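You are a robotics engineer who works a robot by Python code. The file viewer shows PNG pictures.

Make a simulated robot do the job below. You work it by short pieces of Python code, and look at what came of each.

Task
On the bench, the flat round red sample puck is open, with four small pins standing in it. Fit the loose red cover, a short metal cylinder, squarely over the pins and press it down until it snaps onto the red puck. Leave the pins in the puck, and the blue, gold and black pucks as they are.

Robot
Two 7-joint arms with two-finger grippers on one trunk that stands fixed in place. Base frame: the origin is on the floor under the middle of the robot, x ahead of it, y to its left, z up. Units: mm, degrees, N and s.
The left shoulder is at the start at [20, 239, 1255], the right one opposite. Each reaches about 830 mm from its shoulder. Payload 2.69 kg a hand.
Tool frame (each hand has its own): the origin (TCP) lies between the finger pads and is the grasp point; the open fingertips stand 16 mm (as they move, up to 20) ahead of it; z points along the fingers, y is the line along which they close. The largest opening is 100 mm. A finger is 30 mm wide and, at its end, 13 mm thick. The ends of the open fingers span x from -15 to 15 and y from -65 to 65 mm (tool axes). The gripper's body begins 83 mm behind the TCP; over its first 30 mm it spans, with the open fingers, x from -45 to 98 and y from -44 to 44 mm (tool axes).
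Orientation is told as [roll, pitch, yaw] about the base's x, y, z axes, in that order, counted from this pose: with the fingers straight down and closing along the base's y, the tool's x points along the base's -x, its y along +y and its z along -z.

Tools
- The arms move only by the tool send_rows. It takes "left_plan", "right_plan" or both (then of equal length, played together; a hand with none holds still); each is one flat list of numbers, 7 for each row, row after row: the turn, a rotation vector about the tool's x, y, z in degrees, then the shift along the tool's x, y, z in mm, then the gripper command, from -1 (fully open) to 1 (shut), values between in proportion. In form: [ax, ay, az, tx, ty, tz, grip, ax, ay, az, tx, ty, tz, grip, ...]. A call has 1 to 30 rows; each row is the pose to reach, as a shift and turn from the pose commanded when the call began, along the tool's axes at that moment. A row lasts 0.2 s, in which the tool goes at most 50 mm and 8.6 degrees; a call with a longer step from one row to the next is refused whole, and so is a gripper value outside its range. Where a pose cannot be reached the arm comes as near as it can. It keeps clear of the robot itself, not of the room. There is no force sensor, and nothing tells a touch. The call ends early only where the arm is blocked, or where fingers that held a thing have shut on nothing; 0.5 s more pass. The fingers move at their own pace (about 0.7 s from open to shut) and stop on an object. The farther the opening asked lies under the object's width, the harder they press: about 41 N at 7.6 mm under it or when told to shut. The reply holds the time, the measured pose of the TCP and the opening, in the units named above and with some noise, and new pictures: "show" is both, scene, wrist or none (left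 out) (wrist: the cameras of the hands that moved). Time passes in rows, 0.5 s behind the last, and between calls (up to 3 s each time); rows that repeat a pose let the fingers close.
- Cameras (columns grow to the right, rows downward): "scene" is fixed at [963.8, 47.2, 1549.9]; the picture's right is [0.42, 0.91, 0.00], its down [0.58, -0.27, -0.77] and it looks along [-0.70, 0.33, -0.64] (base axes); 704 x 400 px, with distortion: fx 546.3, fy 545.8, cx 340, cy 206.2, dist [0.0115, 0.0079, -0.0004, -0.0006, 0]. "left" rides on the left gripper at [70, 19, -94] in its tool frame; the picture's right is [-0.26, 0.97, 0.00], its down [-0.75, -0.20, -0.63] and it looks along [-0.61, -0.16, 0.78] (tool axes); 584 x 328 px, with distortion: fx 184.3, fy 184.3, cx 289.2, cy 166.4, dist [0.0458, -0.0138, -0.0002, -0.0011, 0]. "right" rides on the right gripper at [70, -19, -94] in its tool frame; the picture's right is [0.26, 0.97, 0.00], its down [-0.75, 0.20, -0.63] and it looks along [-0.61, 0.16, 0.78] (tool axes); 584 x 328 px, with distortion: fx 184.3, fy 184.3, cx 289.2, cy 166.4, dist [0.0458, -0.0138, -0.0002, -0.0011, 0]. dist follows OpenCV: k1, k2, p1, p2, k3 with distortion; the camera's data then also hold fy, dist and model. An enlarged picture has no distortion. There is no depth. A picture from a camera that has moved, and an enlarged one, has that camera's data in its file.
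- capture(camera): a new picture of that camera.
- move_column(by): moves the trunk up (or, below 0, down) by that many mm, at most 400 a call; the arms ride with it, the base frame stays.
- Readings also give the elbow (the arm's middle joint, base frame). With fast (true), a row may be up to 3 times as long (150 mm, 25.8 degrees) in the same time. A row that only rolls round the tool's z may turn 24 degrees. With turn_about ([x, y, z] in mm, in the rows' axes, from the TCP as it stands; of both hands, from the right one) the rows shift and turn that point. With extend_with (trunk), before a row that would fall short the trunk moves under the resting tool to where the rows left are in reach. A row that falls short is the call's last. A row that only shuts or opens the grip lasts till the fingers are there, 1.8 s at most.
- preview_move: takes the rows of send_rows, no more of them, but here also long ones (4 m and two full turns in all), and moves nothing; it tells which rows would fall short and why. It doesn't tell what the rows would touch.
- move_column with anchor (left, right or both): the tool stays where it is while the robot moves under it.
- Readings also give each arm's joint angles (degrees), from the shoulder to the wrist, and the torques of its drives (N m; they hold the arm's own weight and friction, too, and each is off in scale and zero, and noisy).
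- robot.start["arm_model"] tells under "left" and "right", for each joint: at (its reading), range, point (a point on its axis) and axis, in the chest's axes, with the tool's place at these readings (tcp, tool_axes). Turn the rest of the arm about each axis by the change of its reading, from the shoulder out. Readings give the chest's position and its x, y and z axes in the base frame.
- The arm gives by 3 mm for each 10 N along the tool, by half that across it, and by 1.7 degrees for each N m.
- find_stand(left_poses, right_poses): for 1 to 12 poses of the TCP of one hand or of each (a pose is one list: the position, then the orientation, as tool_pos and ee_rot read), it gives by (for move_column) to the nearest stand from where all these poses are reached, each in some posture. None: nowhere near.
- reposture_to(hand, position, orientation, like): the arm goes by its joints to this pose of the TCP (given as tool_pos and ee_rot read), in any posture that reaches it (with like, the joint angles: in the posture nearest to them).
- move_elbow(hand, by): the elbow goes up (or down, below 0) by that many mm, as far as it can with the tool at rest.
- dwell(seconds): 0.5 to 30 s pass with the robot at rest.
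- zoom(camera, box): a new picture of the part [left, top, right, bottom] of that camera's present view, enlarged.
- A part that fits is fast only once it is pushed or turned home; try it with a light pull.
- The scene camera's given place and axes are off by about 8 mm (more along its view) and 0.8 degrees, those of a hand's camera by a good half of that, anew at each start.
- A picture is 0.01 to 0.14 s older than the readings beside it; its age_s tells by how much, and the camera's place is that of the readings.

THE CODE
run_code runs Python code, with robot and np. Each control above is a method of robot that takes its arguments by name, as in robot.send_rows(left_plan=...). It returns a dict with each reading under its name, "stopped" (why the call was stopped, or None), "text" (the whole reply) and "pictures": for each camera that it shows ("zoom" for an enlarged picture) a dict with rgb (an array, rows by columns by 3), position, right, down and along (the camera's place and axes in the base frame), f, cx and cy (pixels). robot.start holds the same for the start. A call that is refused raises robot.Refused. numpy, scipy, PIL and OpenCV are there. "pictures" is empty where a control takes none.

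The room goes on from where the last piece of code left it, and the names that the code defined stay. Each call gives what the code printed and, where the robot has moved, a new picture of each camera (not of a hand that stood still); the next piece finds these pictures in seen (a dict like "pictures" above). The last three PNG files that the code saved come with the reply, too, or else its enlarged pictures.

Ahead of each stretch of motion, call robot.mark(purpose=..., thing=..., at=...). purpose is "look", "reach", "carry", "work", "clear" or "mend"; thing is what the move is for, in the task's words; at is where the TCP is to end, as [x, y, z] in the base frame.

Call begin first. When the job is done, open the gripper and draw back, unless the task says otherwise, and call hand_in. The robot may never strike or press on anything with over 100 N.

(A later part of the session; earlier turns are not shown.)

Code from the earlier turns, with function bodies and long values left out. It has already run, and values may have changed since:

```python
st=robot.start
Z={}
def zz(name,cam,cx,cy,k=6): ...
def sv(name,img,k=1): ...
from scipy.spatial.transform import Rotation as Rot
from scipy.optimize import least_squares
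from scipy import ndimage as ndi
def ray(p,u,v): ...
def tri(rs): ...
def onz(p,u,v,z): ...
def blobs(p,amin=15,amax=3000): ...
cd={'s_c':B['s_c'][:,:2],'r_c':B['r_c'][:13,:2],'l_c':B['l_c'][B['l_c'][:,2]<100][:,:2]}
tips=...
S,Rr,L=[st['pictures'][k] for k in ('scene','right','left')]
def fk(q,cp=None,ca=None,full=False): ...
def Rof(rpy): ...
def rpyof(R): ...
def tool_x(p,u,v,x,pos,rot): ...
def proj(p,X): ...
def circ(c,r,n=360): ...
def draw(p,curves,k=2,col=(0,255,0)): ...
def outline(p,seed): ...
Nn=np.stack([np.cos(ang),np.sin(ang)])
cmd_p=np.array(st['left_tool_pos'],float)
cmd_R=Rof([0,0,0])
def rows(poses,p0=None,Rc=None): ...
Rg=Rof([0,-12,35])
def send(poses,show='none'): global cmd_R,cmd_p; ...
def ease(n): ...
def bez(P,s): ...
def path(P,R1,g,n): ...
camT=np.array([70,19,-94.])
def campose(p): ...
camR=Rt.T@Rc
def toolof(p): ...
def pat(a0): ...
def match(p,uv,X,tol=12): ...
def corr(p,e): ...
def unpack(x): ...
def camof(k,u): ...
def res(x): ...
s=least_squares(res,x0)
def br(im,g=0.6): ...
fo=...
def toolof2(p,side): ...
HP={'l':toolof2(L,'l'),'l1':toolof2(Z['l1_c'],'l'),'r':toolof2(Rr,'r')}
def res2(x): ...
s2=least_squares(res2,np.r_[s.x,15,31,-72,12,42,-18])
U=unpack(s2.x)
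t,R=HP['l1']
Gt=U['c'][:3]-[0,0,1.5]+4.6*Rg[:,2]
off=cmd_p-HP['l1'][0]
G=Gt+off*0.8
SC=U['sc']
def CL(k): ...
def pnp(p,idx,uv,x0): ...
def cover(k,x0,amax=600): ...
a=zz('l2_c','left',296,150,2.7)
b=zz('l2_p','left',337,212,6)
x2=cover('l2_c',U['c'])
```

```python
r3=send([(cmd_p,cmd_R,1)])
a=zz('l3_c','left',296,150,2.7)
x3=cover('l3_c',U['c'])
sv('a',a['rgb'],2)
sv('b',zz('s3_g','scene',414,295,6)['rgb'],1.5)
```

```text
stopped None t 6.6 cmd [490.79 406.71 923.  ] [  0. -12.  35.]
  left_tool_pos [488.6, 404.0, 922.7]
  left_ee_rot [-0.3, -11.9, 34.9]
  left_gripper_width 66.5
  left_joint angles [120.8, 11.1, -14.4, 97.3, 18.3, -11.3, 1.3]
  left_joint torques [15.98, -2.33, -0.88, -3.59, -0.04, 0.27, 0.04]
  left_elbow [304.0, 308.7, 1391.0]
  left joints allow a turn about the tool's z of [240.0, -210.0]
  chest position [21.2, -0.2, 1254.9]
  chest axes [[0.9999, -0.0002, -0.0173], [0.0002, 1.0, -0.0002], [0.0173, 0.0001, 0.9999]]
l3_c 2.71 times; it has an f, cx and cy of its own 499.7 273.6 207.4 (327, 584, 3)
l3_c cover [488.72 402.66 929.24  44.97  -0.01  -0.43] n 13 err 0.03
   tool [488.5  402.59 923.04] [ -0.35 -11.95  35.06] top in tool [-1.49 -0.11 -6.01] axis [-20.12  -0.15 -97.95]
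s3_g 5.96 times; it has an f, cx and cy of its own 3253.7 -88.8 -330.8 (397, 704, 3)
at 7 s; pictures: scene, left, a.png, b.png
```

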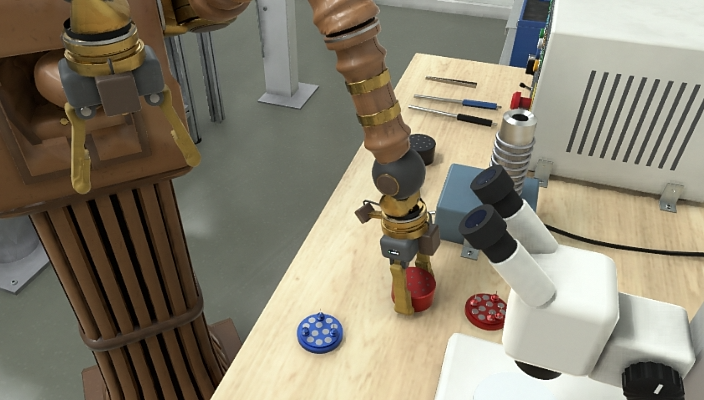

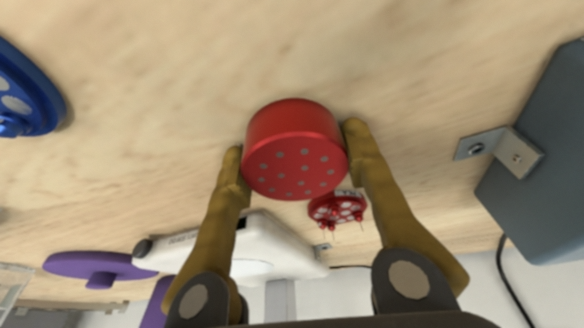

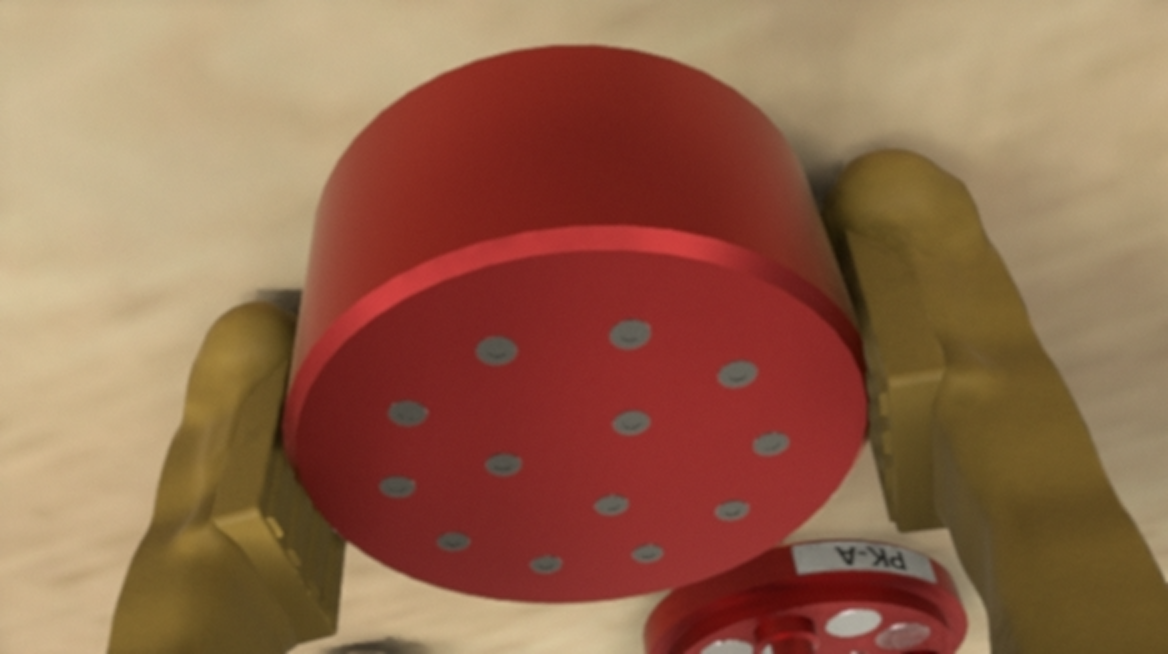

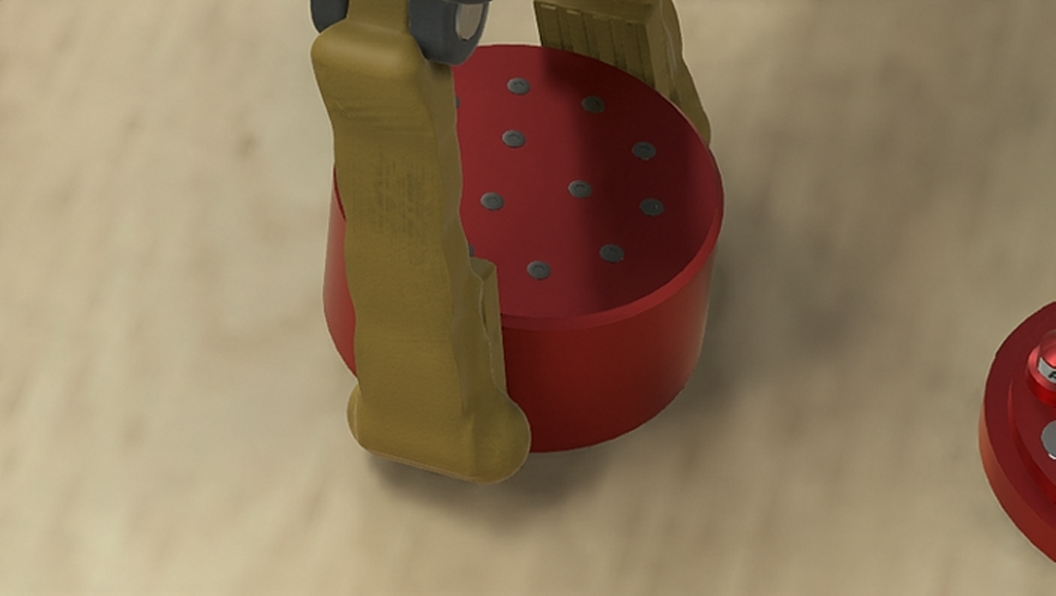

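```python
def Rx6(x): return Rot.from_rotvec(np.radians([x[4],x[5],0])).as_matrix()@Rot.from_euler('z',x[3],degrees=True).as_matrix()
def reref(p,xm,xt):
    # move camera so that measured pose xm becomes true pose xt
    Rr_=Rx6(xt)@Rx6(xm).T;q=dict(p)
    q['position']=Rr_@(p['position']-xm[:3])+xt[:3]
    for a in ('right','down','along'): q[a]=Rr_@p[a]
    return q
ct=np.r_[U['c'],0,0]
PV={'s_p':camof('s_p',U),'r_p':camof('r_p',U),'l_p':camof('l_p',U),'l1_p':camof('l1_p',U),'l2_p':reref(CL('l2_p'),x2,ct)}
def edges(p,X,Xout,chan,w=4,sign=0):
    uv=proj(p,X);n=proj(p,Xout)-uv
    t=np.gradient(uv,axis=0);t/=np.linalg.norm(t,axis=1)[:,None];nn=np.stack([-t[:,1],t[:,0]],1);nn*=np.sign((nn*n).sum(1))[:,None]
    s_=np.arange(-w,w+.01,.25);P=uv[:,None]+s_[None,:,None]*nn[:,None]
    v=ndi.map_coordinates(ndi.gaussian_filter(chan,0.8),[P[...,1],P[...,0]],order=3,mode='nearest')
    g=np.gradient(v,.25,axis=1);g=np.abs(g) if sign==0 else g*sign
    i=g.argmax(1);m=g.max(1)
    wt=np.clip(g-0.6*m[:,None],0,None)*(np.abs(s_[None]-s_[i][:,None])<2.5);d=(wt*s_).sum(1)/(wt.sum(1)+1e-9)
    ok=(i>0)&(i<len(s_)-1)&(uv[:,0]>3)&(uv[:,1]>3)&(uv[:,0]<chan.shape[1]-4)&(uv[:,1]<chan.shape[0]-4)
    return uv+d[:,None]*nn,nn,m*ok
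vis={'s_p':[4,11,12,7,8,2],'r_p':[5,4,7,8,10,2,1],'l_p':[4,5,11,12,10,1],'l1_p':[5,4,7,11,8,1,10],'l2_p':[5,4,7,11,8,1,10]}
def pat2(a0,ro,ri):
    P=pat(a0);P[:10]*=ro/21.5;P[10:]*=ri/9;return P
y=np.r_[U['p'],21.5,9,5]
for it in range(3):
    E=[]
    for k,p in PV.items():
        for i in vis[k]:
            c=y[:3]+pat2(*y[3:6])[i];e,nn,m=edges(p,circ(c,y[6],36),circ(c,y[6]+1,36),p['rgb'][...,1].astype(float),5,-1)
            E.append((k,i,e,nn,m>8))
    f=lambda y:np.concatenate([((proj(PV[k],circ(y[:3]+pat2(*y[3:6])[i],y[6],36))-e)*nn).sum(1)[ok] for k,i,e,nn,ok in E])
    s3=least_squares(f,y,loss='soft_l1',f_scale=.4);y=s3.x;print(y,np.median(np.abs(s3.fun)))
for k,p in {'l1_c':camof('l1_c',U),'s_c':camof('s_c',U),'l_c':camof('l_c',U)}.items():
    c=U['c'][:3];sup=(outline(Z[k],cd[k].mean(0))@Nn).max(0)
    def f(x):
        X=np.vstack([circ(c,x[0]-x[2]),circ(c-[0,0,x[2]],x[0]),circ(c-[0,0,x[1]],x[0])])
        return (proj(p,X)@Nn).max(0)-sup
    s=least_squares(f,[33,30,1]);print(k,s.x,np.std(s.fun))
zb=U['c'][2]-33
def puckcurves(c,zb,Rf=33,hf=7,Rb=28.5,hb=12): return [circ([c[0],c[1],zb],Rf,120),circ([c[0],c[1],zb+hf],Rf,120),circ([c[0],c[1],zb+hf],Rb,120),circ([c[0],c[1],zb+hb],Rb,120)]
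sv('a',np.vstack([draw(PV[k],puckcurves(y,zb)) for k in ('l1_p','l2_p')]))
sv('b',draw(PV['s_p'],puckcurves(y,zb)))
```

```text
[566.   485.33 910.42   7.92  21.43   8.96   5.22] 0.2770954843166286
[566.   485.34 910.42   7.92  21.43   8.96   5.22] 0.27154539251294263
[566.   485.34 910.42   7.92  21.43   8.96   5.22] 0.2712594842907777
l1_c [32.84 32.89  1.2 ] 0.9556170507067969
s_c [33.05 33.08  1.46] 0.6528368968461407
l_c [32.89 32.69  1.53] 0.5656969602885356
at 7 s; pictures: a.png, b.png
```

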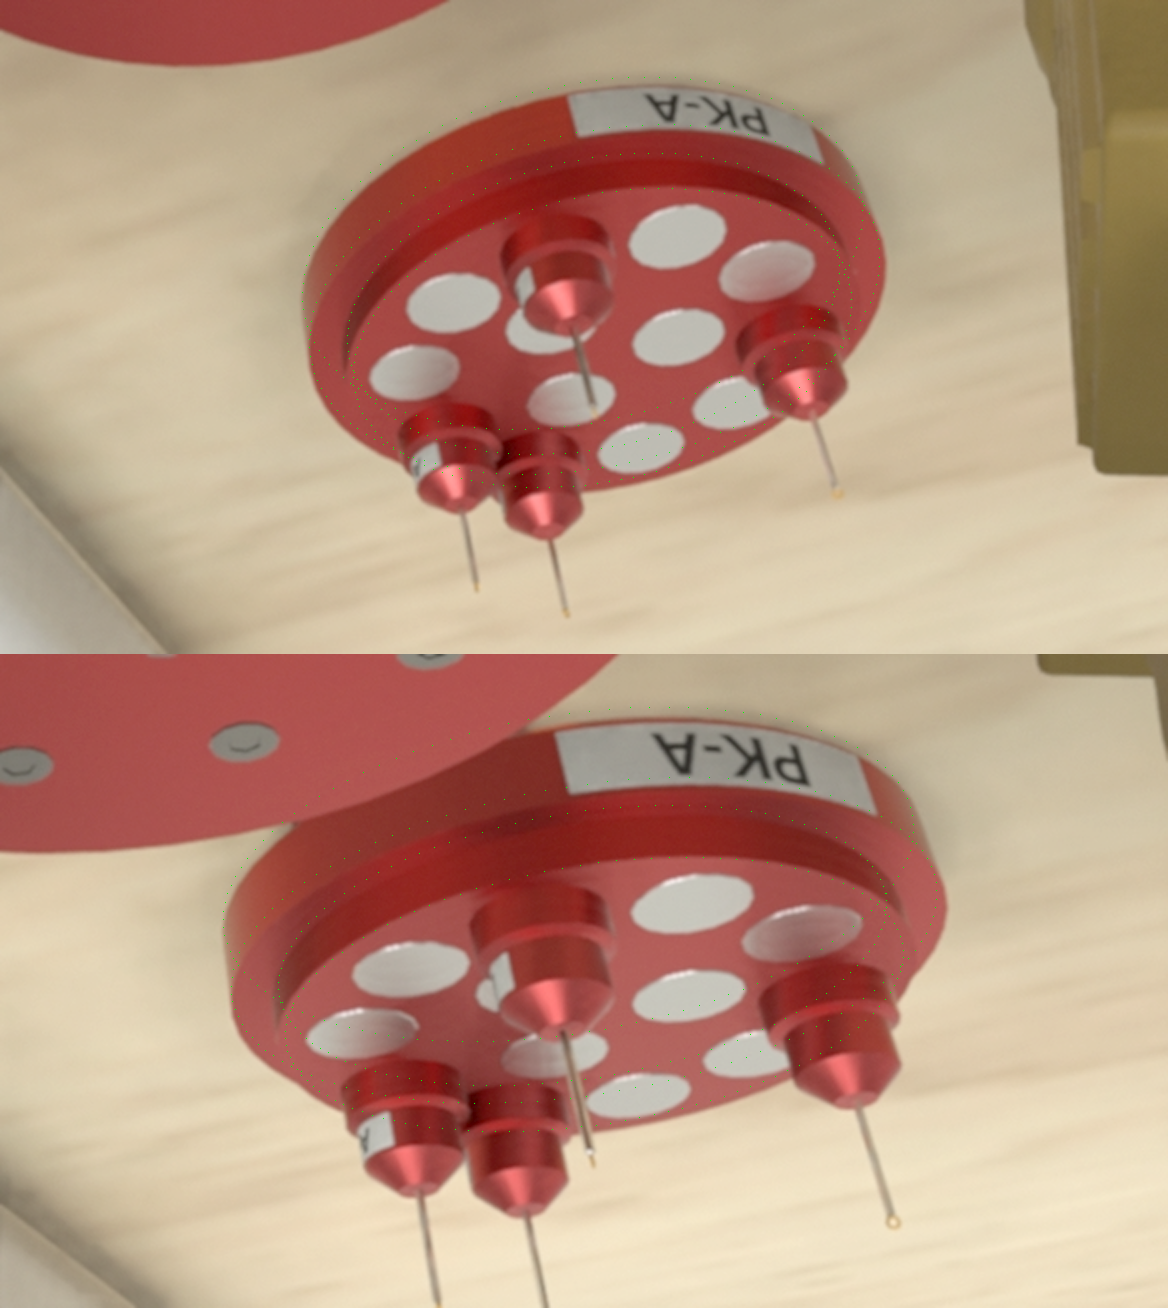

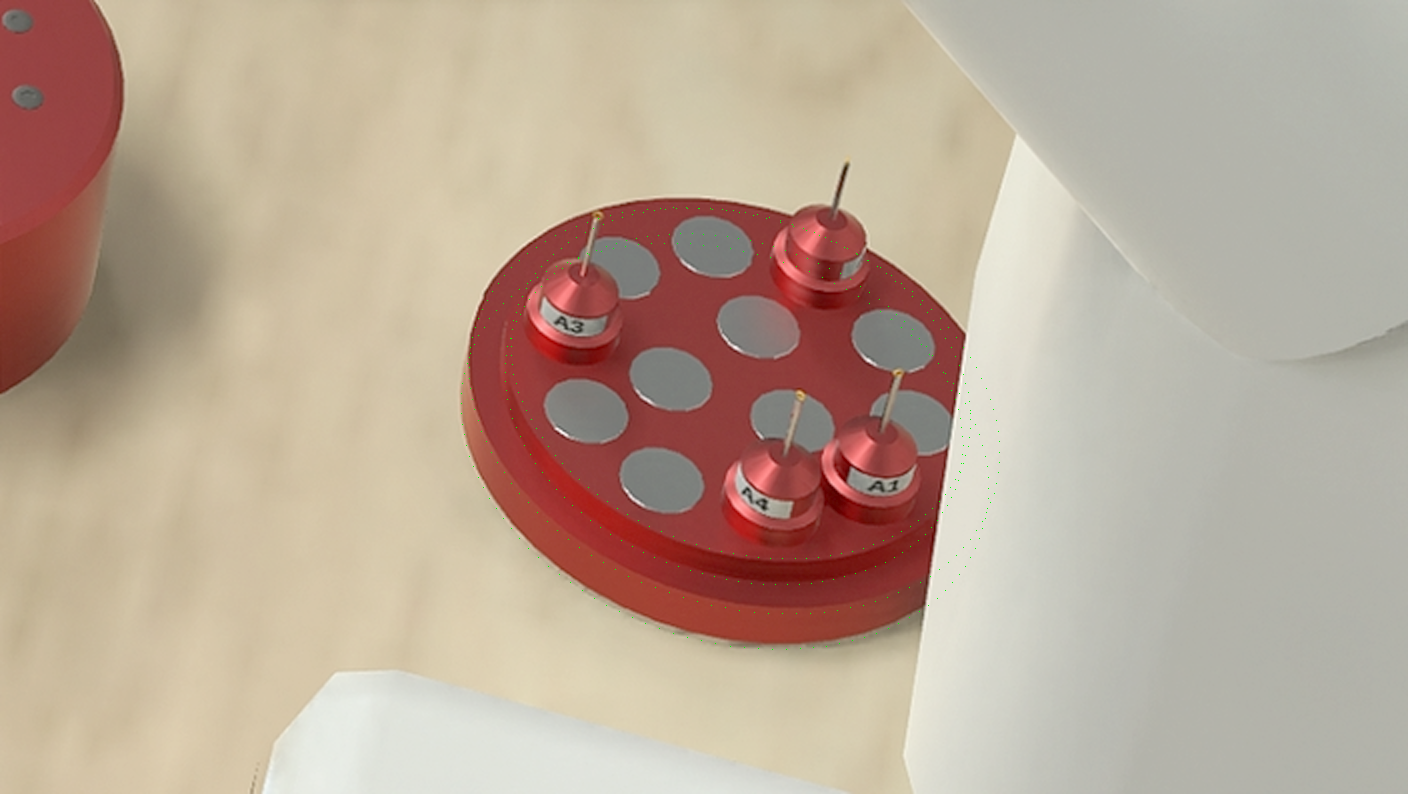

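```python
PC=y[:3].copy()
def arc(c,r,z,a0,a1,n=40):
    a=np.radians(np.linspace(a0,a1,n));return np.stack([c[0]+r*np.cos(a),c[1]+r*np.sin(a),z+0*a],1)
def vline(c,r,a,z0,z1,n=15):
    a=np.radians(a);z=np.linspace(z0,z1,n);return np.stack([c[0]+r*np.cos(a)+0*z,c[1]+r*np.sin(a)+0*z,z],1)
lc={'bl':{'l1_p':(568/2,97/2),'l2_p':(556/2,(731-654)/2),'l_p':(464/2,(889-654)/2)},'tl':{'l1_p':(577/2,137/2),'l2_p':(568/2,(794-654)/2),'l_p':(467/2,(906-654)/2)},
'br':{'l1_p':(813/2,124/2),'l2_p':(860/2,(756-654)/2),'l_p':(607/2,(845-654)/2)},'tr':{'l1_p':(824/2,164/2),'l2_p':(876/2,(816-654)/2),'l_p':(608/2,(863-654)/2)}}
for n,t in lc.items():
    X,e=tri([ray(PV[k],*t[k]) for k in t]);d=X-PC;print(n,X,e,np.hypot(*d[:2]),np.degrees(np.arctan2(d[1],d[0]))%360)
for n,t in tips.items(): print(n,tri([ray(PV[k],*t[k]) for k in t]))
def chanG(p): return p['rgb'][...,1].astype(float)
def chanR(p): im=p['rgb'].astype(float);return im[...,0]-im[...,1]
# m: Rf, zbot, ztop, Rl, lz0, lz1, a1, a2
def pcurves(c,m):
    return {'bot':(arc(c,m[0],m[1],208,268),arc(c,m[0]+1,m[1]-1,208,268),chanG,1),
     'lb':(arc(c,m[3],m[4],m[6]+3,m[7]-3),arc(c,m[3],m[4]-1,m[6]+3,m[7]-3),chanG,-1),
     'lt':(arc(c,m[3],m[5],m[6]+3,m[7]-3),arc(c,m[3],m[5]+1,m[6]+3,m[7]-3),chanG,-1),
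     'l1':(vline(c,m[3],m[6],m[4]+1,m[5]-1),vline(c,m[3],m[6]-2,m[4]+1,m[5]-1),chanG,-1),
     'l2':(vline(c,m[3],m[7],m[4]+1,m[5]-1),vline(c,m[3],m[7]+2,m[4]+1,m[5]-1),chanG,-1),
     'sbot':(arc(c,m[0],m[1],230,330),arc(c,m[0]+1,m[1]-1,230,330),chanG,1),
     'stop':(arc(c,m[0],m[2],150,215),arc(c,m[0]+1,m[2]+1,150,215),chanG,1),
     'topa':(arc(c,m[0],m[2],105,135,15),arc(c,m[0]+1,m[2]+1,105,135,15),chanG,1),
     'topb':(arc(c,m[0],m[2],300,335,15),arc(c,m[0]+1,m[2]+1,300,335,15),chanG,1)}
use={'l1_p':['bot','lb','lt','l1','l2','topa','topb'],'l2_p':['lb','lt','l1','l2','topa','topb'],'l_p':['lt','l1','l2'],'r_p':['bot','lt','l2'],'s_p':['sbot','stop']}
X1=tri([ray(PV[k],*lc['tr'][k]) for k in lc['tr']])[0]-PC;X2=tri([ray(PV[k],*lc['tl'][k]) for k in lc['tl']])[0]-PC
M=np.array([32.9,zb+1,zb+8,33.1,zb+1.6,zb+7.6,np.degrees(np.arctan2(X1[1],X1[0]))%360,np.degrees(np.arctan2(X2[1],X2[0]))%360])
for it in range(4):
    cv=pcurves(PC,M);E=[(k,n)+edges(PV[k],cv[n][0],cv[n][1],cv[n][2](PV[k]),3.5,cv[n][3]) for k in use for n in use[k]]
    def f(m):
        cv=pcurves(PC,m);return np.concatenate([((proj(PV[k],cv[n][0])-e)*nn).sum(1)[g>4] for k,n,e,nn,g in E])
    s4=least_squares(f,M,loss='soft_l1',f_scale=.3);M=s4.x;print(M,np.median(np.abs(s4.fun)))
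cv=pcurves(PC,M)
for k,n,e,nn,g in E: print(k,n,(g>4).sum(),'%.2f'%np.median(((proj(PV[k],cv[n][0])-e)*nn).sum(1)[g>4]))
```

```text
bl [537.71 467.02 900.29] [0.1, 0.4, 0.3] 33.70041492064062 212.92061286565936
tl [537.98 467.17 905.8 ] [0.1, 0.0, 0.1] 33.39137746145564 212.9562378637074
br [533.98 495.66 900.12] [0.2, 0.3, 0.5] 33.64672792118436 162.12191209464754
tr [533.89 495.24 906.02] [0.1, 0.1, 0.2] 33.60631706550645 162.85303577858267
A3 (array([550.57, 470.38, 931.97]), [0.1, 0.3, 0.3])
A2 (array([557.01, 504.58, 932.05]), [0.5, 0.4, 0.3])
A4 (array([584.96, 475.19, 932.3 ]), [0.1, 0.3, 0.3])
A1 (array([587.26, 488.2 , 932.25]), [0.1, 0.3, 0.3])
[ 33.31 899.43 906.35  33.34 899.75 905.78 162.56 212.96] 0.211165981144682
[ 33.33 899.45 906.37  33.39 899.77 905.81 162.04 212.97] 0.21508466307548868
[ 33.33 899.45 906.37  33.38 899.77 905.81 162.01 212.97] 0.2116941177286108
[ 33.33 899.45 906.37  33.38 899.77 905.81 162.01 212.97] 0.21210887458353897
l1_p bot 40 0.21
l1_p lb 29 0.68
l1_p lt 40 -0.08
l1_p l1 15 0.01
l1_p l2 15 -0.22
l1_p topa 15 0.28
l1_p topb 15 0.08
l2_p lb 40 -0.16
l2_p lt 40 0.30
l2_p l1 15 -0.86
l2_p l2 15 0.48
l2_p topa 15 -0.54
l2_p topb 15 0.67
l_p lt 40 -0.47
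l_p l1 15 1.18
l_p l2 15 -0.99
r_p bot 39 -0.04
r_p lt 40 -0.20
r_p l2 15 -0.04
s_p sbot 40 -0.16
s_p stop 40 -0.08
at 7 s; pictures: none, as the robot has not moved
```

```python
CV={'l1_c':(camof('l1_c',U),150,270),'l2_c':(reref(CL('l2_c'),x2,ct),150,250),'s_c':(camof('s_c',U),250,400),'l_c':(camof('l_c',U),80,230),'r_c':(camof('r_c',U),180,320)}
cm=np.array([33,32.8])
for it in range(3):
    E=[(k,)+edges(p,arc(ct,cm[0],ct[2]-cm[1],a0,a1),arc(ct,cm[0]+1,ct[2]-cm[1]-1,a0,a1),chanG(p),3.5,1) for k,(p,a0,a1) in CV.items()]
    f=lambda m:np.concatenate([((proj(CV[k][0],arc(ct,m[0],ct[2]-m[1],*CV[k][1:]))-e)*nn).sum(1)[g>3] for k,e,nn,g in E])
    s5=least_squares(f,cm,loss='soft_l1',f_scale=.3);cm=s5.x
print(cm,np.median(np.abs(s5.fun)))
d=np.r_[PC[:2]-ct[:2]+[0.1,0.4],43]
H=cmd_p+d
ps=path([cmd_p+[0,0,55],cmd_p+[d[0]*.35,d[1]*.35,55],H],Rg,1,10)
for p,_,_ in ps: print(np.linalg.norm((p-cmd_p)[:2]).round(1),(p-cmd_p)[2].round(1))
robot.mark(purpose='carry',thing='red cover',at=(H-[2,3,0]).tolist())
r4=send(ps)
```

```text
[33.18 32.63] 0.2277238397963817
0.1 3.9
1.1 14.3
5.1 27.4
14.2 39.1
29.5 46.6
50.2 49.4
73.3 48.5
94.6 46.1
109.7 43.9
115.1 43.0
stopped None t 9.7 cmd [570.07 490.17 966.  ] [  0. -12.  35.]
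  left_tool_pos [567.9, 487.2, 967.3]
  left_ee_rot [-0.3, -11.7, 34.9]
  left_gripper_width 66.5
  left_joint angles [114.8, 16.6, -19.3, 68.0, 15.6, -34.5, 1.2]
  left_joint torques [17.03, -3.76, -1.26, -5.57, 0.06, 0.19, 0.09]
  left_elbow [310.2, 339.6, 1361.4]
  left joints allow a turn about the tool's z of [210.0, -190.0]
  chest position [21.5, -0.2, 1254.9]
  chest axes [[0.9998, -0.0001, -0.0175], [0.0001, 1.0, -0.0001], [0.0175, 0.0001, 0.9998]]
at 10 s; pictures: scene, left
```

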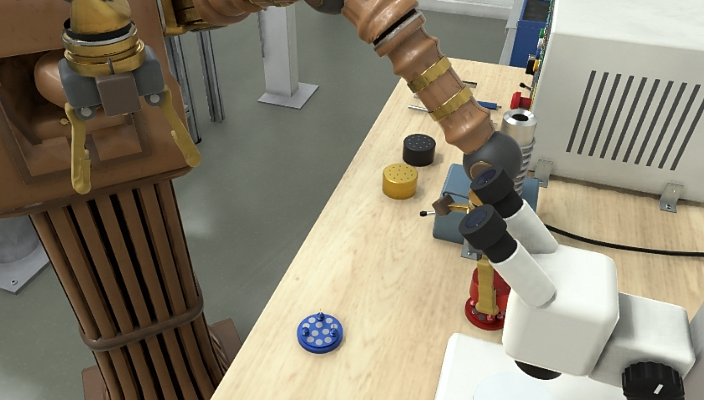

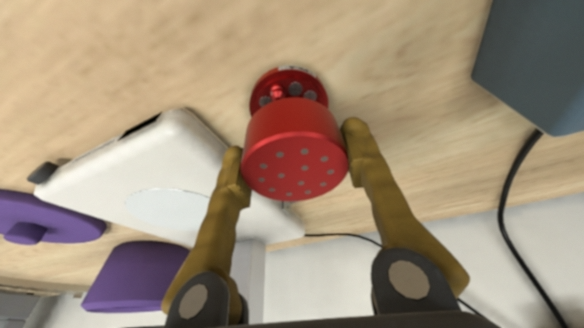

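```python
a=zz('l4_c','left',296,150,2.7);b=zz('l4_p','left',290,90,5);c=zz('s4','scene',487,300,5.5)
x4=cover('l4_c',np.r_[ct[:3]+d,45])
sv('a',np.vstack([draw(CL('l4_c'),[]),draw(CL('l4_p'),[v[0] for v in pcurves(PC,M).values()])]))
def covercurves(x): 
    R=Rx6(x);return [x[:3]+circ([0,0,-cm[1]],cm[0],150)@R.T,x[:3]+circ([0,0,-1.5],cm[0],150)@R.T,x[:3]+SC*pat(0)@R.T]
sv('b',draw(CL('s4'),[v[0] for v in pcurves(PC,M).values()]+covercurves(x4)))
```

```text
l4_c 2.71 times; it has an f, cx and cy of its own 499.7 273.6 207.4 (327, 584, 3)
l4_p 5.03 times; it has an f, cx and cy of its own 927.8 287.7 543.5 (327, 584, 3)
s4 5.44 times; it has an f, cx and cy of its own 2974.5 -447.6 -312.4 (397, 704, 3)
l4_c cover [567.97 487.45 972.89  44.88   0.09  -0.33] n 13 err 0.02
   tool [567.77 487.4  966.7 ] [ -0.21 -11.95  34.94] top in tool [-1.47 -0.1  -6.02] axis [-20.16  -0.16 -97.95]
at 10 s; pictures: a.png, b.png
```

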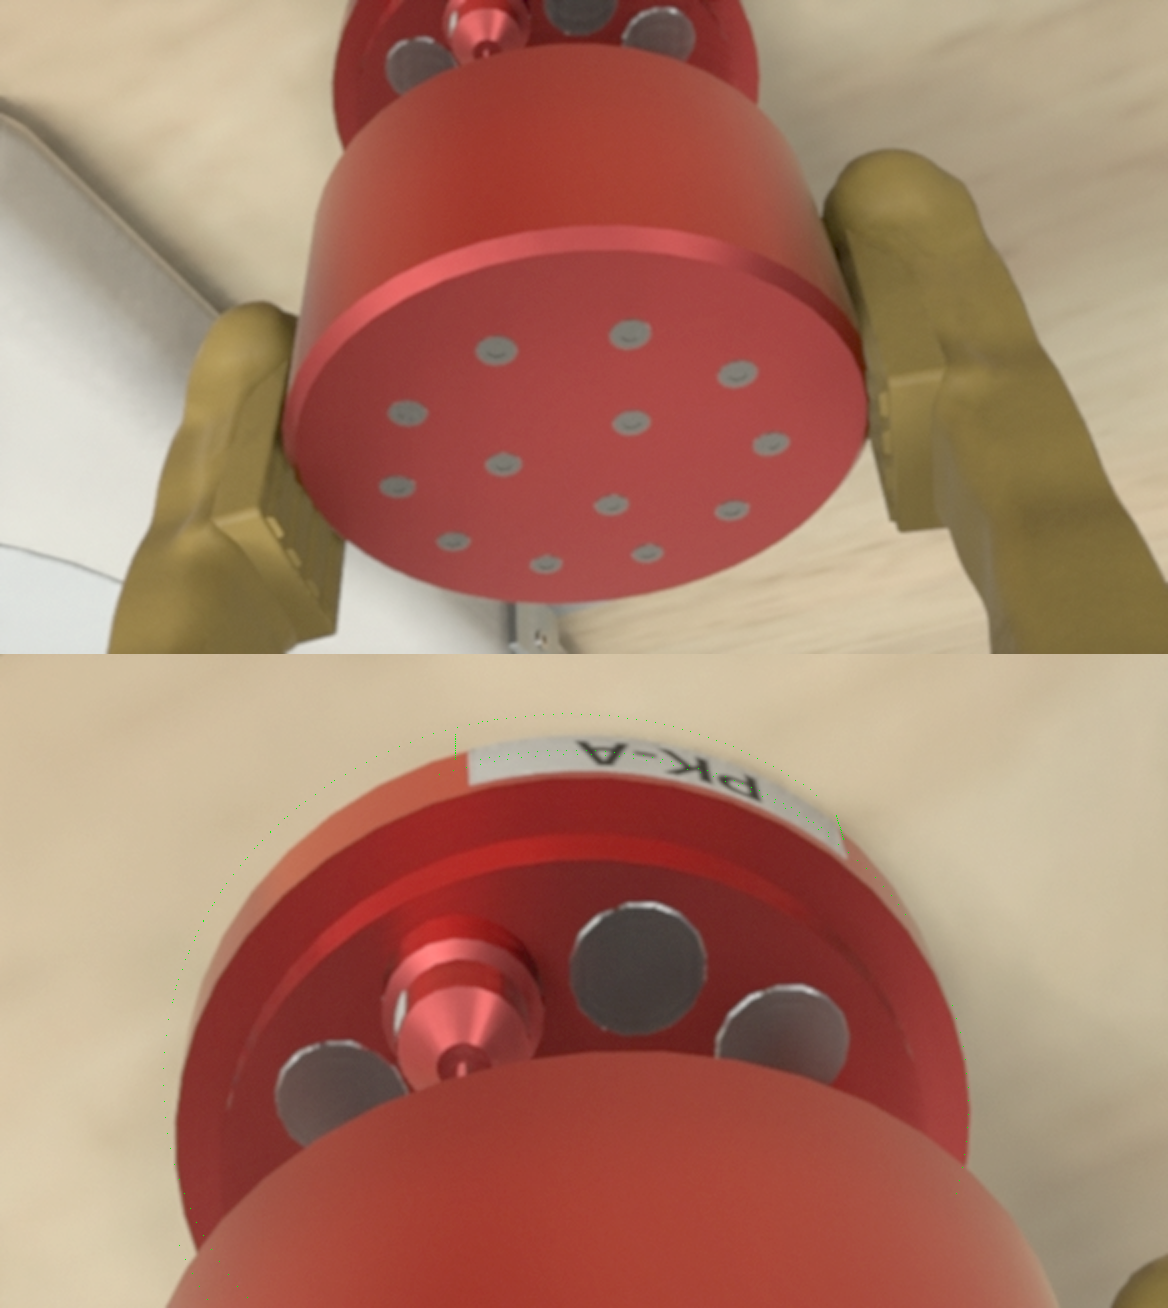

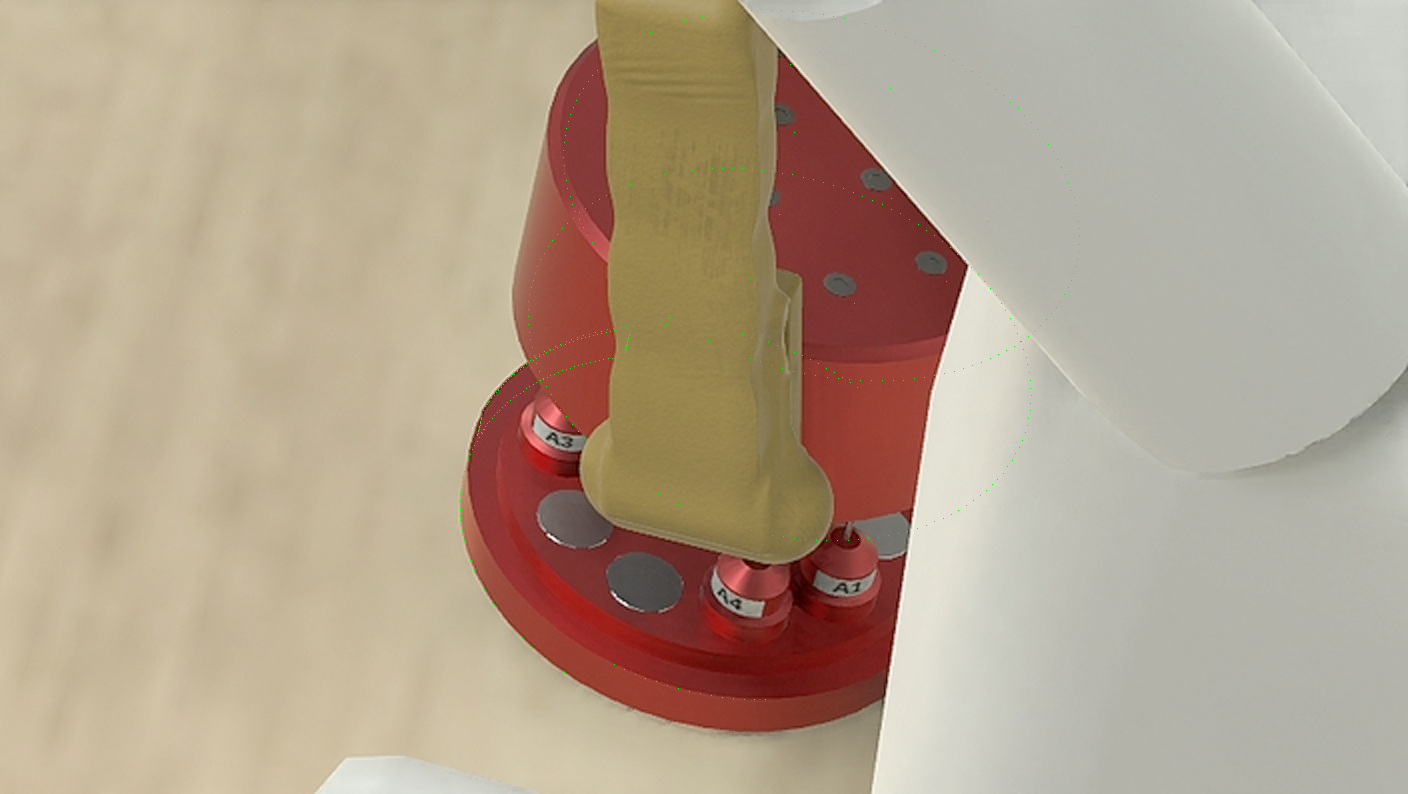

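```python
def sdots(p,x):
    im=p['rgb'].astype(float);red=(im[...,0]-im[...,1])/(im[...,0]+im[...,1]+1)
    m=(red<0.25)&(im[...,1]<125)&(im[...,2]>0.7*im[...,1]);lab,n=ndi.label(ndi.binary_opening(m,iterations=1));out=[]
    for i in range(1,n+1):
        a=lab==i
        if 70<a.sum()<220:
            ring=ndi.binary_dilation(a,iterations=4)&~ndi.binary_dilation(a,iterations=2)
            if (red[ring]>0.3).mean()>0.97:
                dl=ndi.binary_dilation(a,iterations=2);cy,cx=ndi.center_of_mass(np.clip(0.5-red,0,0.45)*dl);out.append((cx,cy))
    uv=np.array(out);pr=proj(p,x[:3]+SC*pat(0)@Rx6(x).T)
    return np.linalg.norm(pr[:,None]-uv[None],axis=2).argmin(0),uv
def wcurves(c,discs):
    cv=pcurves(c,M);cv={k:cv[k] for k in ('lt','l1')}
    cv['bot']=(arc(c,M[0],M[1],216,262),arc(c,M[0]+1,M[1]-1,216,262),chanG,1)
    cv['ta']=(arc(c,M[0],M[2],112,132,15),arc(c,M[0]+1,M[2],112,132,15),chanG,1)
    cv['tb']=(arc(c,M[0],M[2],278,298,15),arc(c,M[0]+1,M[2],278,298,15),chanG,1)
    return cv
def locate(kp,ks,xm,x0,keys=('lt','l1','bot','ta','tb'),usescene=True,usewrist=True):
    x=np.array(x0,float);pw=CL(kp);psn=CL(ks);cv=wcurves(PC,[]);cv={k:cv[k] for k in keys}
    idx,uv=sdots(psn,x)
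    for w in (7,4,3):
        q=reref(pw,xm,x);E=[(n,)+edges(q,v[0],v[1],v[2](pw),w,v[3]) for n,v in cv.items()]
        def f(x):
            q=reref(pw,xm,x)
            return np.concatenate([((proj(q,cv[n][0])-e)*nn).sum(1)[g>2.5]/1.2*usewrist for n,e,nn,g in E]+[(proj(psn,x[:3]+SC*pat(0)[idx]@Rx6(x).T)-uv).ravel()/0.3*usescene,(x-xm)/[5,5,5,.2,.2,.2]])
        s=least_squares(f,x,loss='soft_l1');x=s.x
    q=reref(pw,xm,x)
    bot=x[:3]+Rx6(x)@[0,0,-cm[1]]
    print('pose',x,'bottom - puck',bot-[PC[0],PC[1],M[2]],{n:round(float(np.median(((proj(q,cv[n][0])-e)*nn).sum(1)[g>2.5])),2) for n,e,nn,g in E},'dots',len(idx),(proj(psn,x[:3]+SC*pat(0)[idx]@Rx6(x).T)-uv).mean(0))
    return x,q,cv
x0=x4+[-3,-2.5,0.5,0,0,0]
locate('l4_p','s4',x4,x0,usescene=False)
X4,q,cv=locate('l4_p','s4',x4,x0)
sv('a',draw(q,[v[0] for v in cv.values()]+[circ(PC+pat2(*y[3:6])[i],y[6],40) for i in (4,5,7)]+covercurves(X4)+[circ([PC[0],PC[1],910.2],28.3,120)]))
sv('b',draw(CL('s4'),covercurves(X4)))
```

```text
numpy/_core/fromnumeric.py:3860: RuntimeWarning: Mean of empty slice.
  return _methods._mean(a, axis=axis, dtype=dtype,
numpy/_core/_methods.py:144: RuntimeWarning: invalid value encountered in scalar divide
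  ret = ret.dtype.type(ret / rcount)
pose [563.63 484.92 973.42  44.88   0.15  -0.64] bottom - puck [-2.   -0.33 34.43] {'lt': nan, 'l1': nan, 'bot': 0.07, 'ta': -0.21, 'tb': 1.43} dots 2 [-10.59  -0.35]
pose [564.23 487.86 972.56  45.14  -2.21  -0.09] bottom - puck [-1.71  1.27 33.58] {'lt': nan, 'l1': nan, 'bot': 0.2, 'ta': -0.06, 'tb': 1.38} dots 2 [-0.35 -0.09]
at 10 s; pictures: a.png, b.png
```

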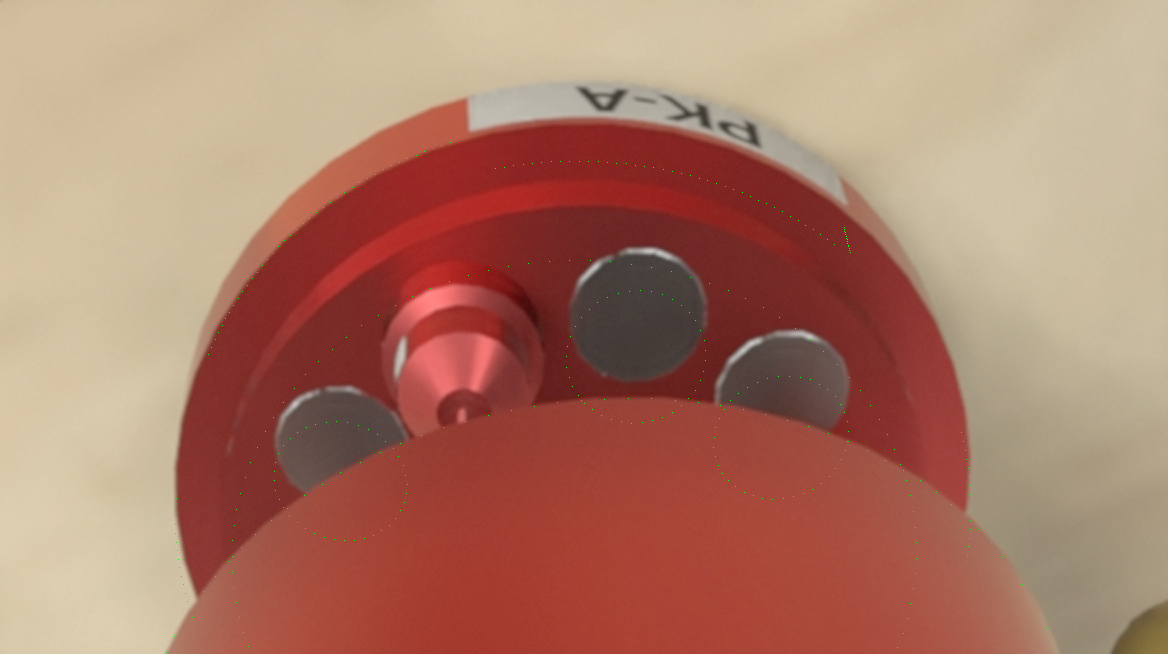

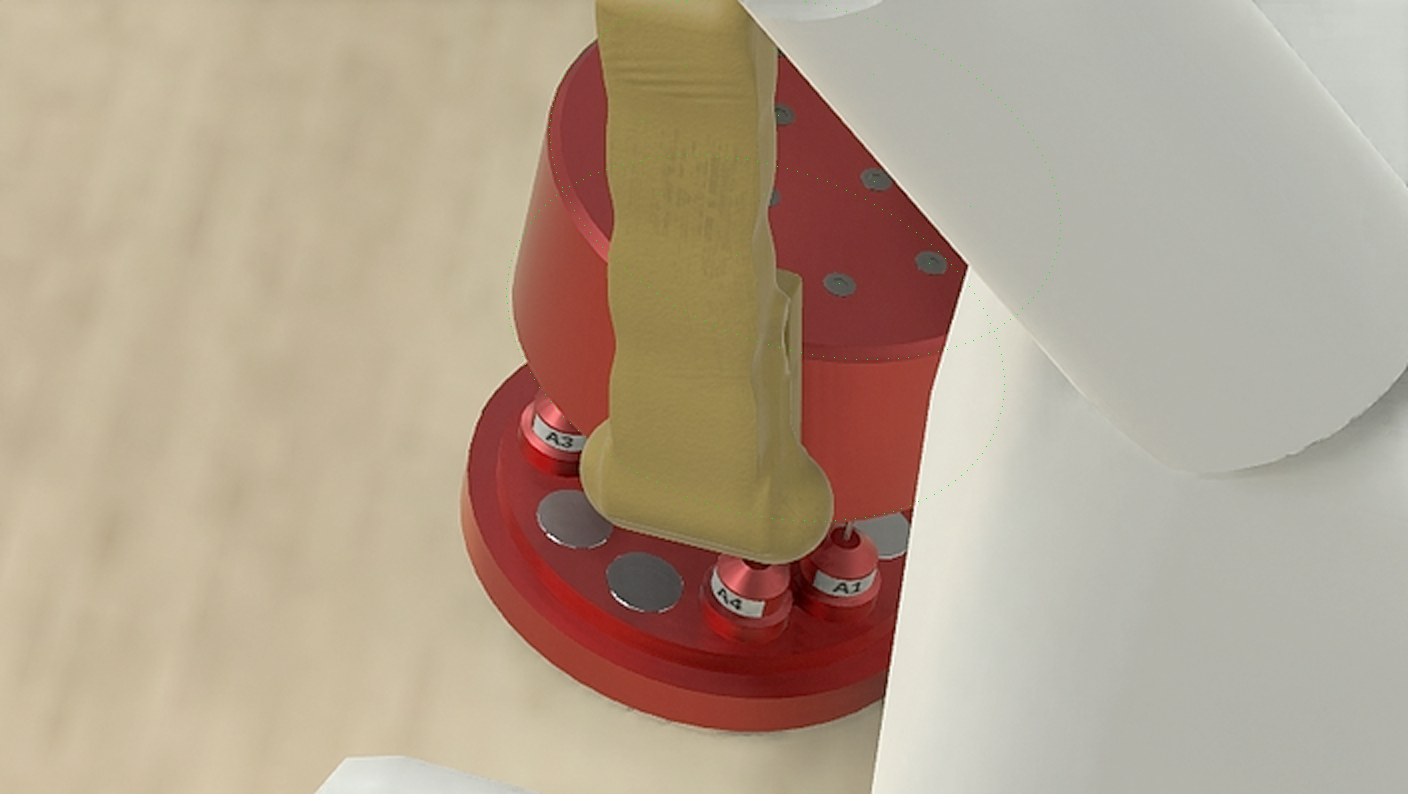

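```python
def init(kp,ks,xm,tl,tr):
    pw=CL(kp);psn=CL(ks);idx,uv=sdots(psn,xm)
    Xl=np.vstack([arc(PC,M[3],M[5],M[7],M[7],1),arc(PC,M[3],M[5],M[6],M[6],1)])
    f=lambda x:np.r_[(proj(reref(pw,xm,x),Xl)-[tl,tr]).ravel(),(proj(psn,x[:3]+SC*pat(0)[idx]@Rx6(x).T)-uv).ravel()/0.3,(x-xm)/[5,5,5,.2,.2,.2]]
    s=least_squares(f,xm);print('init',s.x,s.fun);return s.x
x0=init('l4_p','s4',x4,(469/2,131/2),(847/2,204/2))
K=('lt','l1','l2','bot','ta','tb')
def wcurves(c,discs):
    cv=pcurves(c,M);cv={k:cv[k] for k in ('lt','l1','l2')}
    cv['bot']=(arc(c,M[0],M[1],216,240),arc(c,M[0]+1,M[1]-1,216,240),chanG,1)
    cv['ta']=(arc(c,M[0],M[2],112,132,15),arc(c,M[0]+1,M[2],112,132,15),chanG,1)
    cv['tb']=(arc(c,M[0],M[2],278,298,15),arc(c,M[0]+1,M[2],278,298,15),chanG,1)
    return cv
locate('l4_p','s4',x4,x0,K,usescene=False)
X4,q,cv=locate('l4_p','s4',x4,x0,K)
sv('a',draw(q,[v[0] for v in cv.values()]+[circ(PC+pat2(*y[3:6])[i],y[6],40) for i in (4,5,7)]+covercurves(X4)+[circ([PC[0],PC[1],910.2],28.3,120)]))
sv('b',draw(CL('s4'),covercurves(X4)))
```

```text
init [566.17 485.85 975.52  44.81   0.05  -0.24] [-0.53 -1.28  0.33  1.05 -0.05  0.03 -0.17 -0.04 -0.36 -0.32  0.53 -0.31 -0.18  0.45]
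pose [566.25 485.67 975.29  44.7    0.09  -0.05] bottom - puck [ 0.28  0.38 36.29] {'lt': 0.15, 'l1': -0.02, 'l2': -0.14, 'bot': 0.19, 'ta': 0.05, 'tb': -0.04} dots 2 [-0.74  1.27]
pose [566.1  485.97 975.39  44.72  -0.17  -0.15] bottom - puck [ 0.18  0.54 36.39] {'lt': 0.24, 'l1': -0.06, 'l2': -0.22, 'bot': 0.3, 'ta': 0.05, 'tb': -0.24} dots 2 [-0.06  0.09]
at 10 s; pictures: a.png, b.png
```

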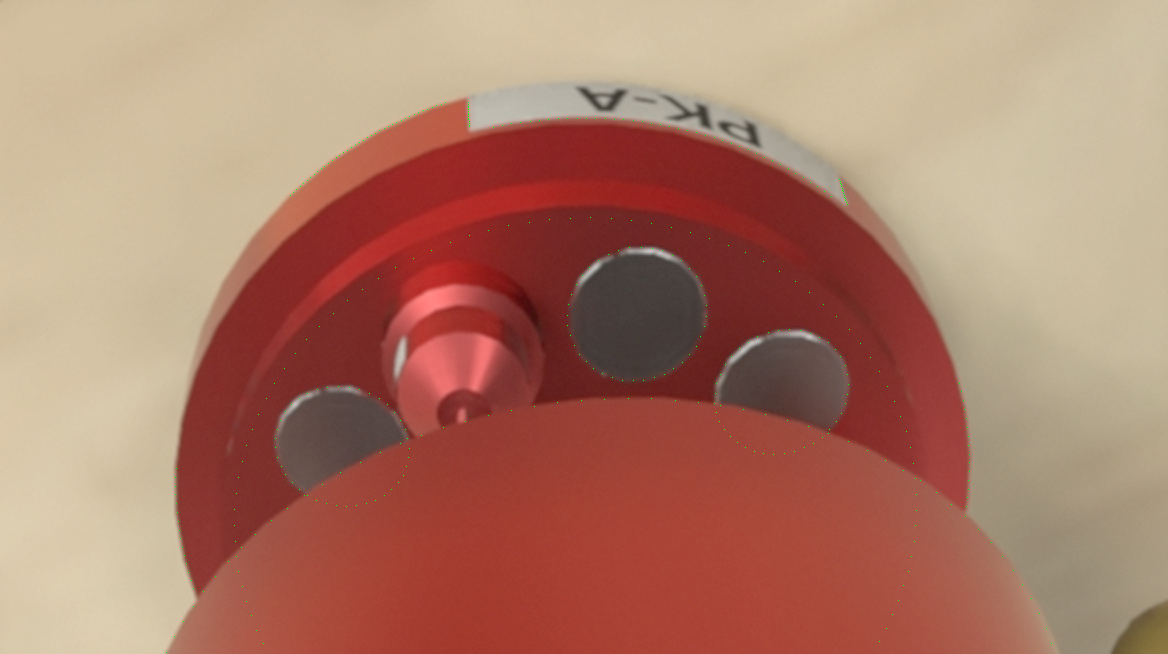

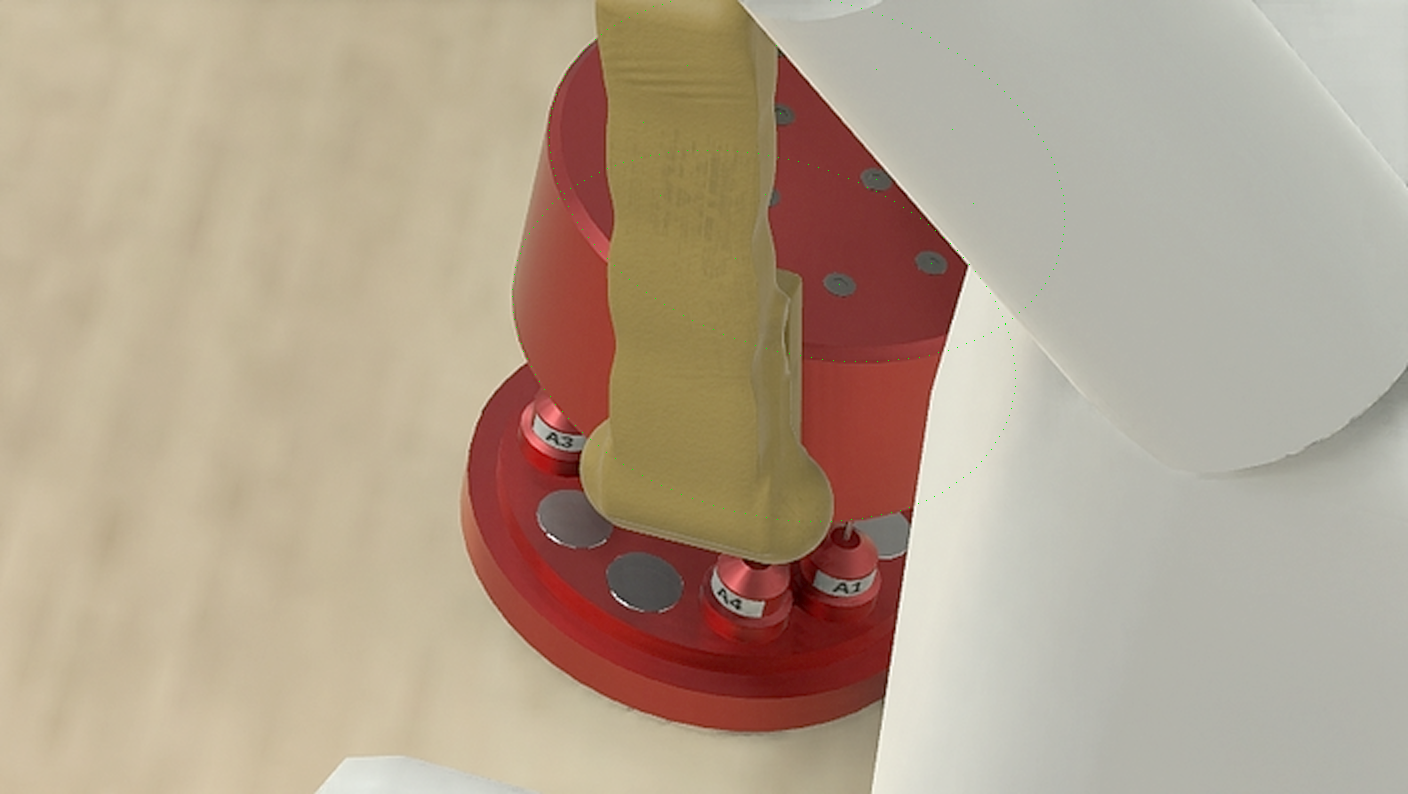

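```python
T=cmd_p+[-0.2,-0.45,-28.5]
robot.mark(purpose='carry',thing='red cover',at=(T-[2,3,0]).tolist())
r5=send(path([T],Rg,1,6))
def measure(n,xprev,keys=K):
    kc,kp,ks=f'l{n}_c',f'l{n}_p',f's{n}'
    zz(kc,'left',296,150,2.7);zz(kp,'left',292,108,4.5);zz(ks,'scene',487,305,6)
    xm=cover(kc,xprev)
    # start from the scene dots with x,y near the earlier value
    psn=CL(ks);idx,uv=sdots(psn,xprev)
    f=lambda x:np.r_[(proj(psn,x[:3]+SC*pat(0)[idx]@Rx6(x).T)-uv).ravel()/0.3,(x-np.r_[xprev[:3],xm[3:]])/[.5,.5,3,.2,.2,.2]]
    x0=least_squares(f,xprev).x
    locate(kp,ks,xm,x0,keys,usescene=False)
    X,q,cv=locate(kp,ks,xm,x0,keys)
    sv('a',draw(q,[v[0] for v in cv.values()]+covercurves(X)))
    sv('b',draw(psn,covercurves(X)+[pcurves(PC,M)[k][0] for k in ('sbot','stop')]))
    return X
X5=measure(5,X4+[-0.2,-0.45,-28.5,0,0,0],('lt','l1','l2','bot'))
```

```text
stopped None t 11.3 cmd [569.87 489.72 937.5 ] [  0. -12.  35.]
  left_tool_pos [568.6, 487.6, 938.8]
  left_ee_rot [-0.3, -11.7, 34.9]
  left_gripper_width 66.5
  left_joint angles [110.9, 17.3, -17.9, 65.9, 16.0, -32.7, 1.2]
  left_joint torques [16.84, -3.39, -0.96, -5.39, 0.07, 0.31, 0.07]
  left_elbow [316.7, 343.1, 1338.1]
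  left joints allow a turn about the tool's z of [210.0, -190.0]
  chest position [21.4, -0.2, 1254.9]
  chest axes [[0.9998, -0.0001, -0.0175], [0.0001, 1.0, -0.0002], [0.0175, 0.0002, 0.9998]]
l5_c 2.71 times; it has an f, cx and cy of its own 499.7 273.6 207.4 (327, 584, 3)
l5_p 4.53 times; it has an f, cx and cy of its own 834.4 279.0 425.2 (327, 584, 3)
s5 5.96 times; it has an f, cx and cy of its own 3253.7 -522.9 -390.4 (397, 704, 3)
l5_c cover [568.23 486.92 945.8   44.95  -0.01  -0.25] n 13 err 0.03
   tool [568.01 486.86 939.61] [ -0.25 -11.82  35.01] top in tool [-1.48 -0.11 -6.01] axis [-20.15  -0.15 -97.95]
pose [566.63 485.17 947.41  44.65   0.01  -0.1 ] bottom - puck [ 0.69 -0.16  8.42] {'lt': 0.11, 'l1': -0.05, 'l2': -0.11, 'bot': 0.11} dots 5 [-0.33  0.64]
pose [566.56 485.29 947.5   44.75  -0.14  -0.12] bottom - puck [ 0.63 -0.12  8.51] {'lt': 0.16, 'l1': -0.12, 'l2': -0.39, 'bot': 0.26} dots 5 [-0.05  0.02]
at 11 s; pictures: scene, left, a.png, b.png
```

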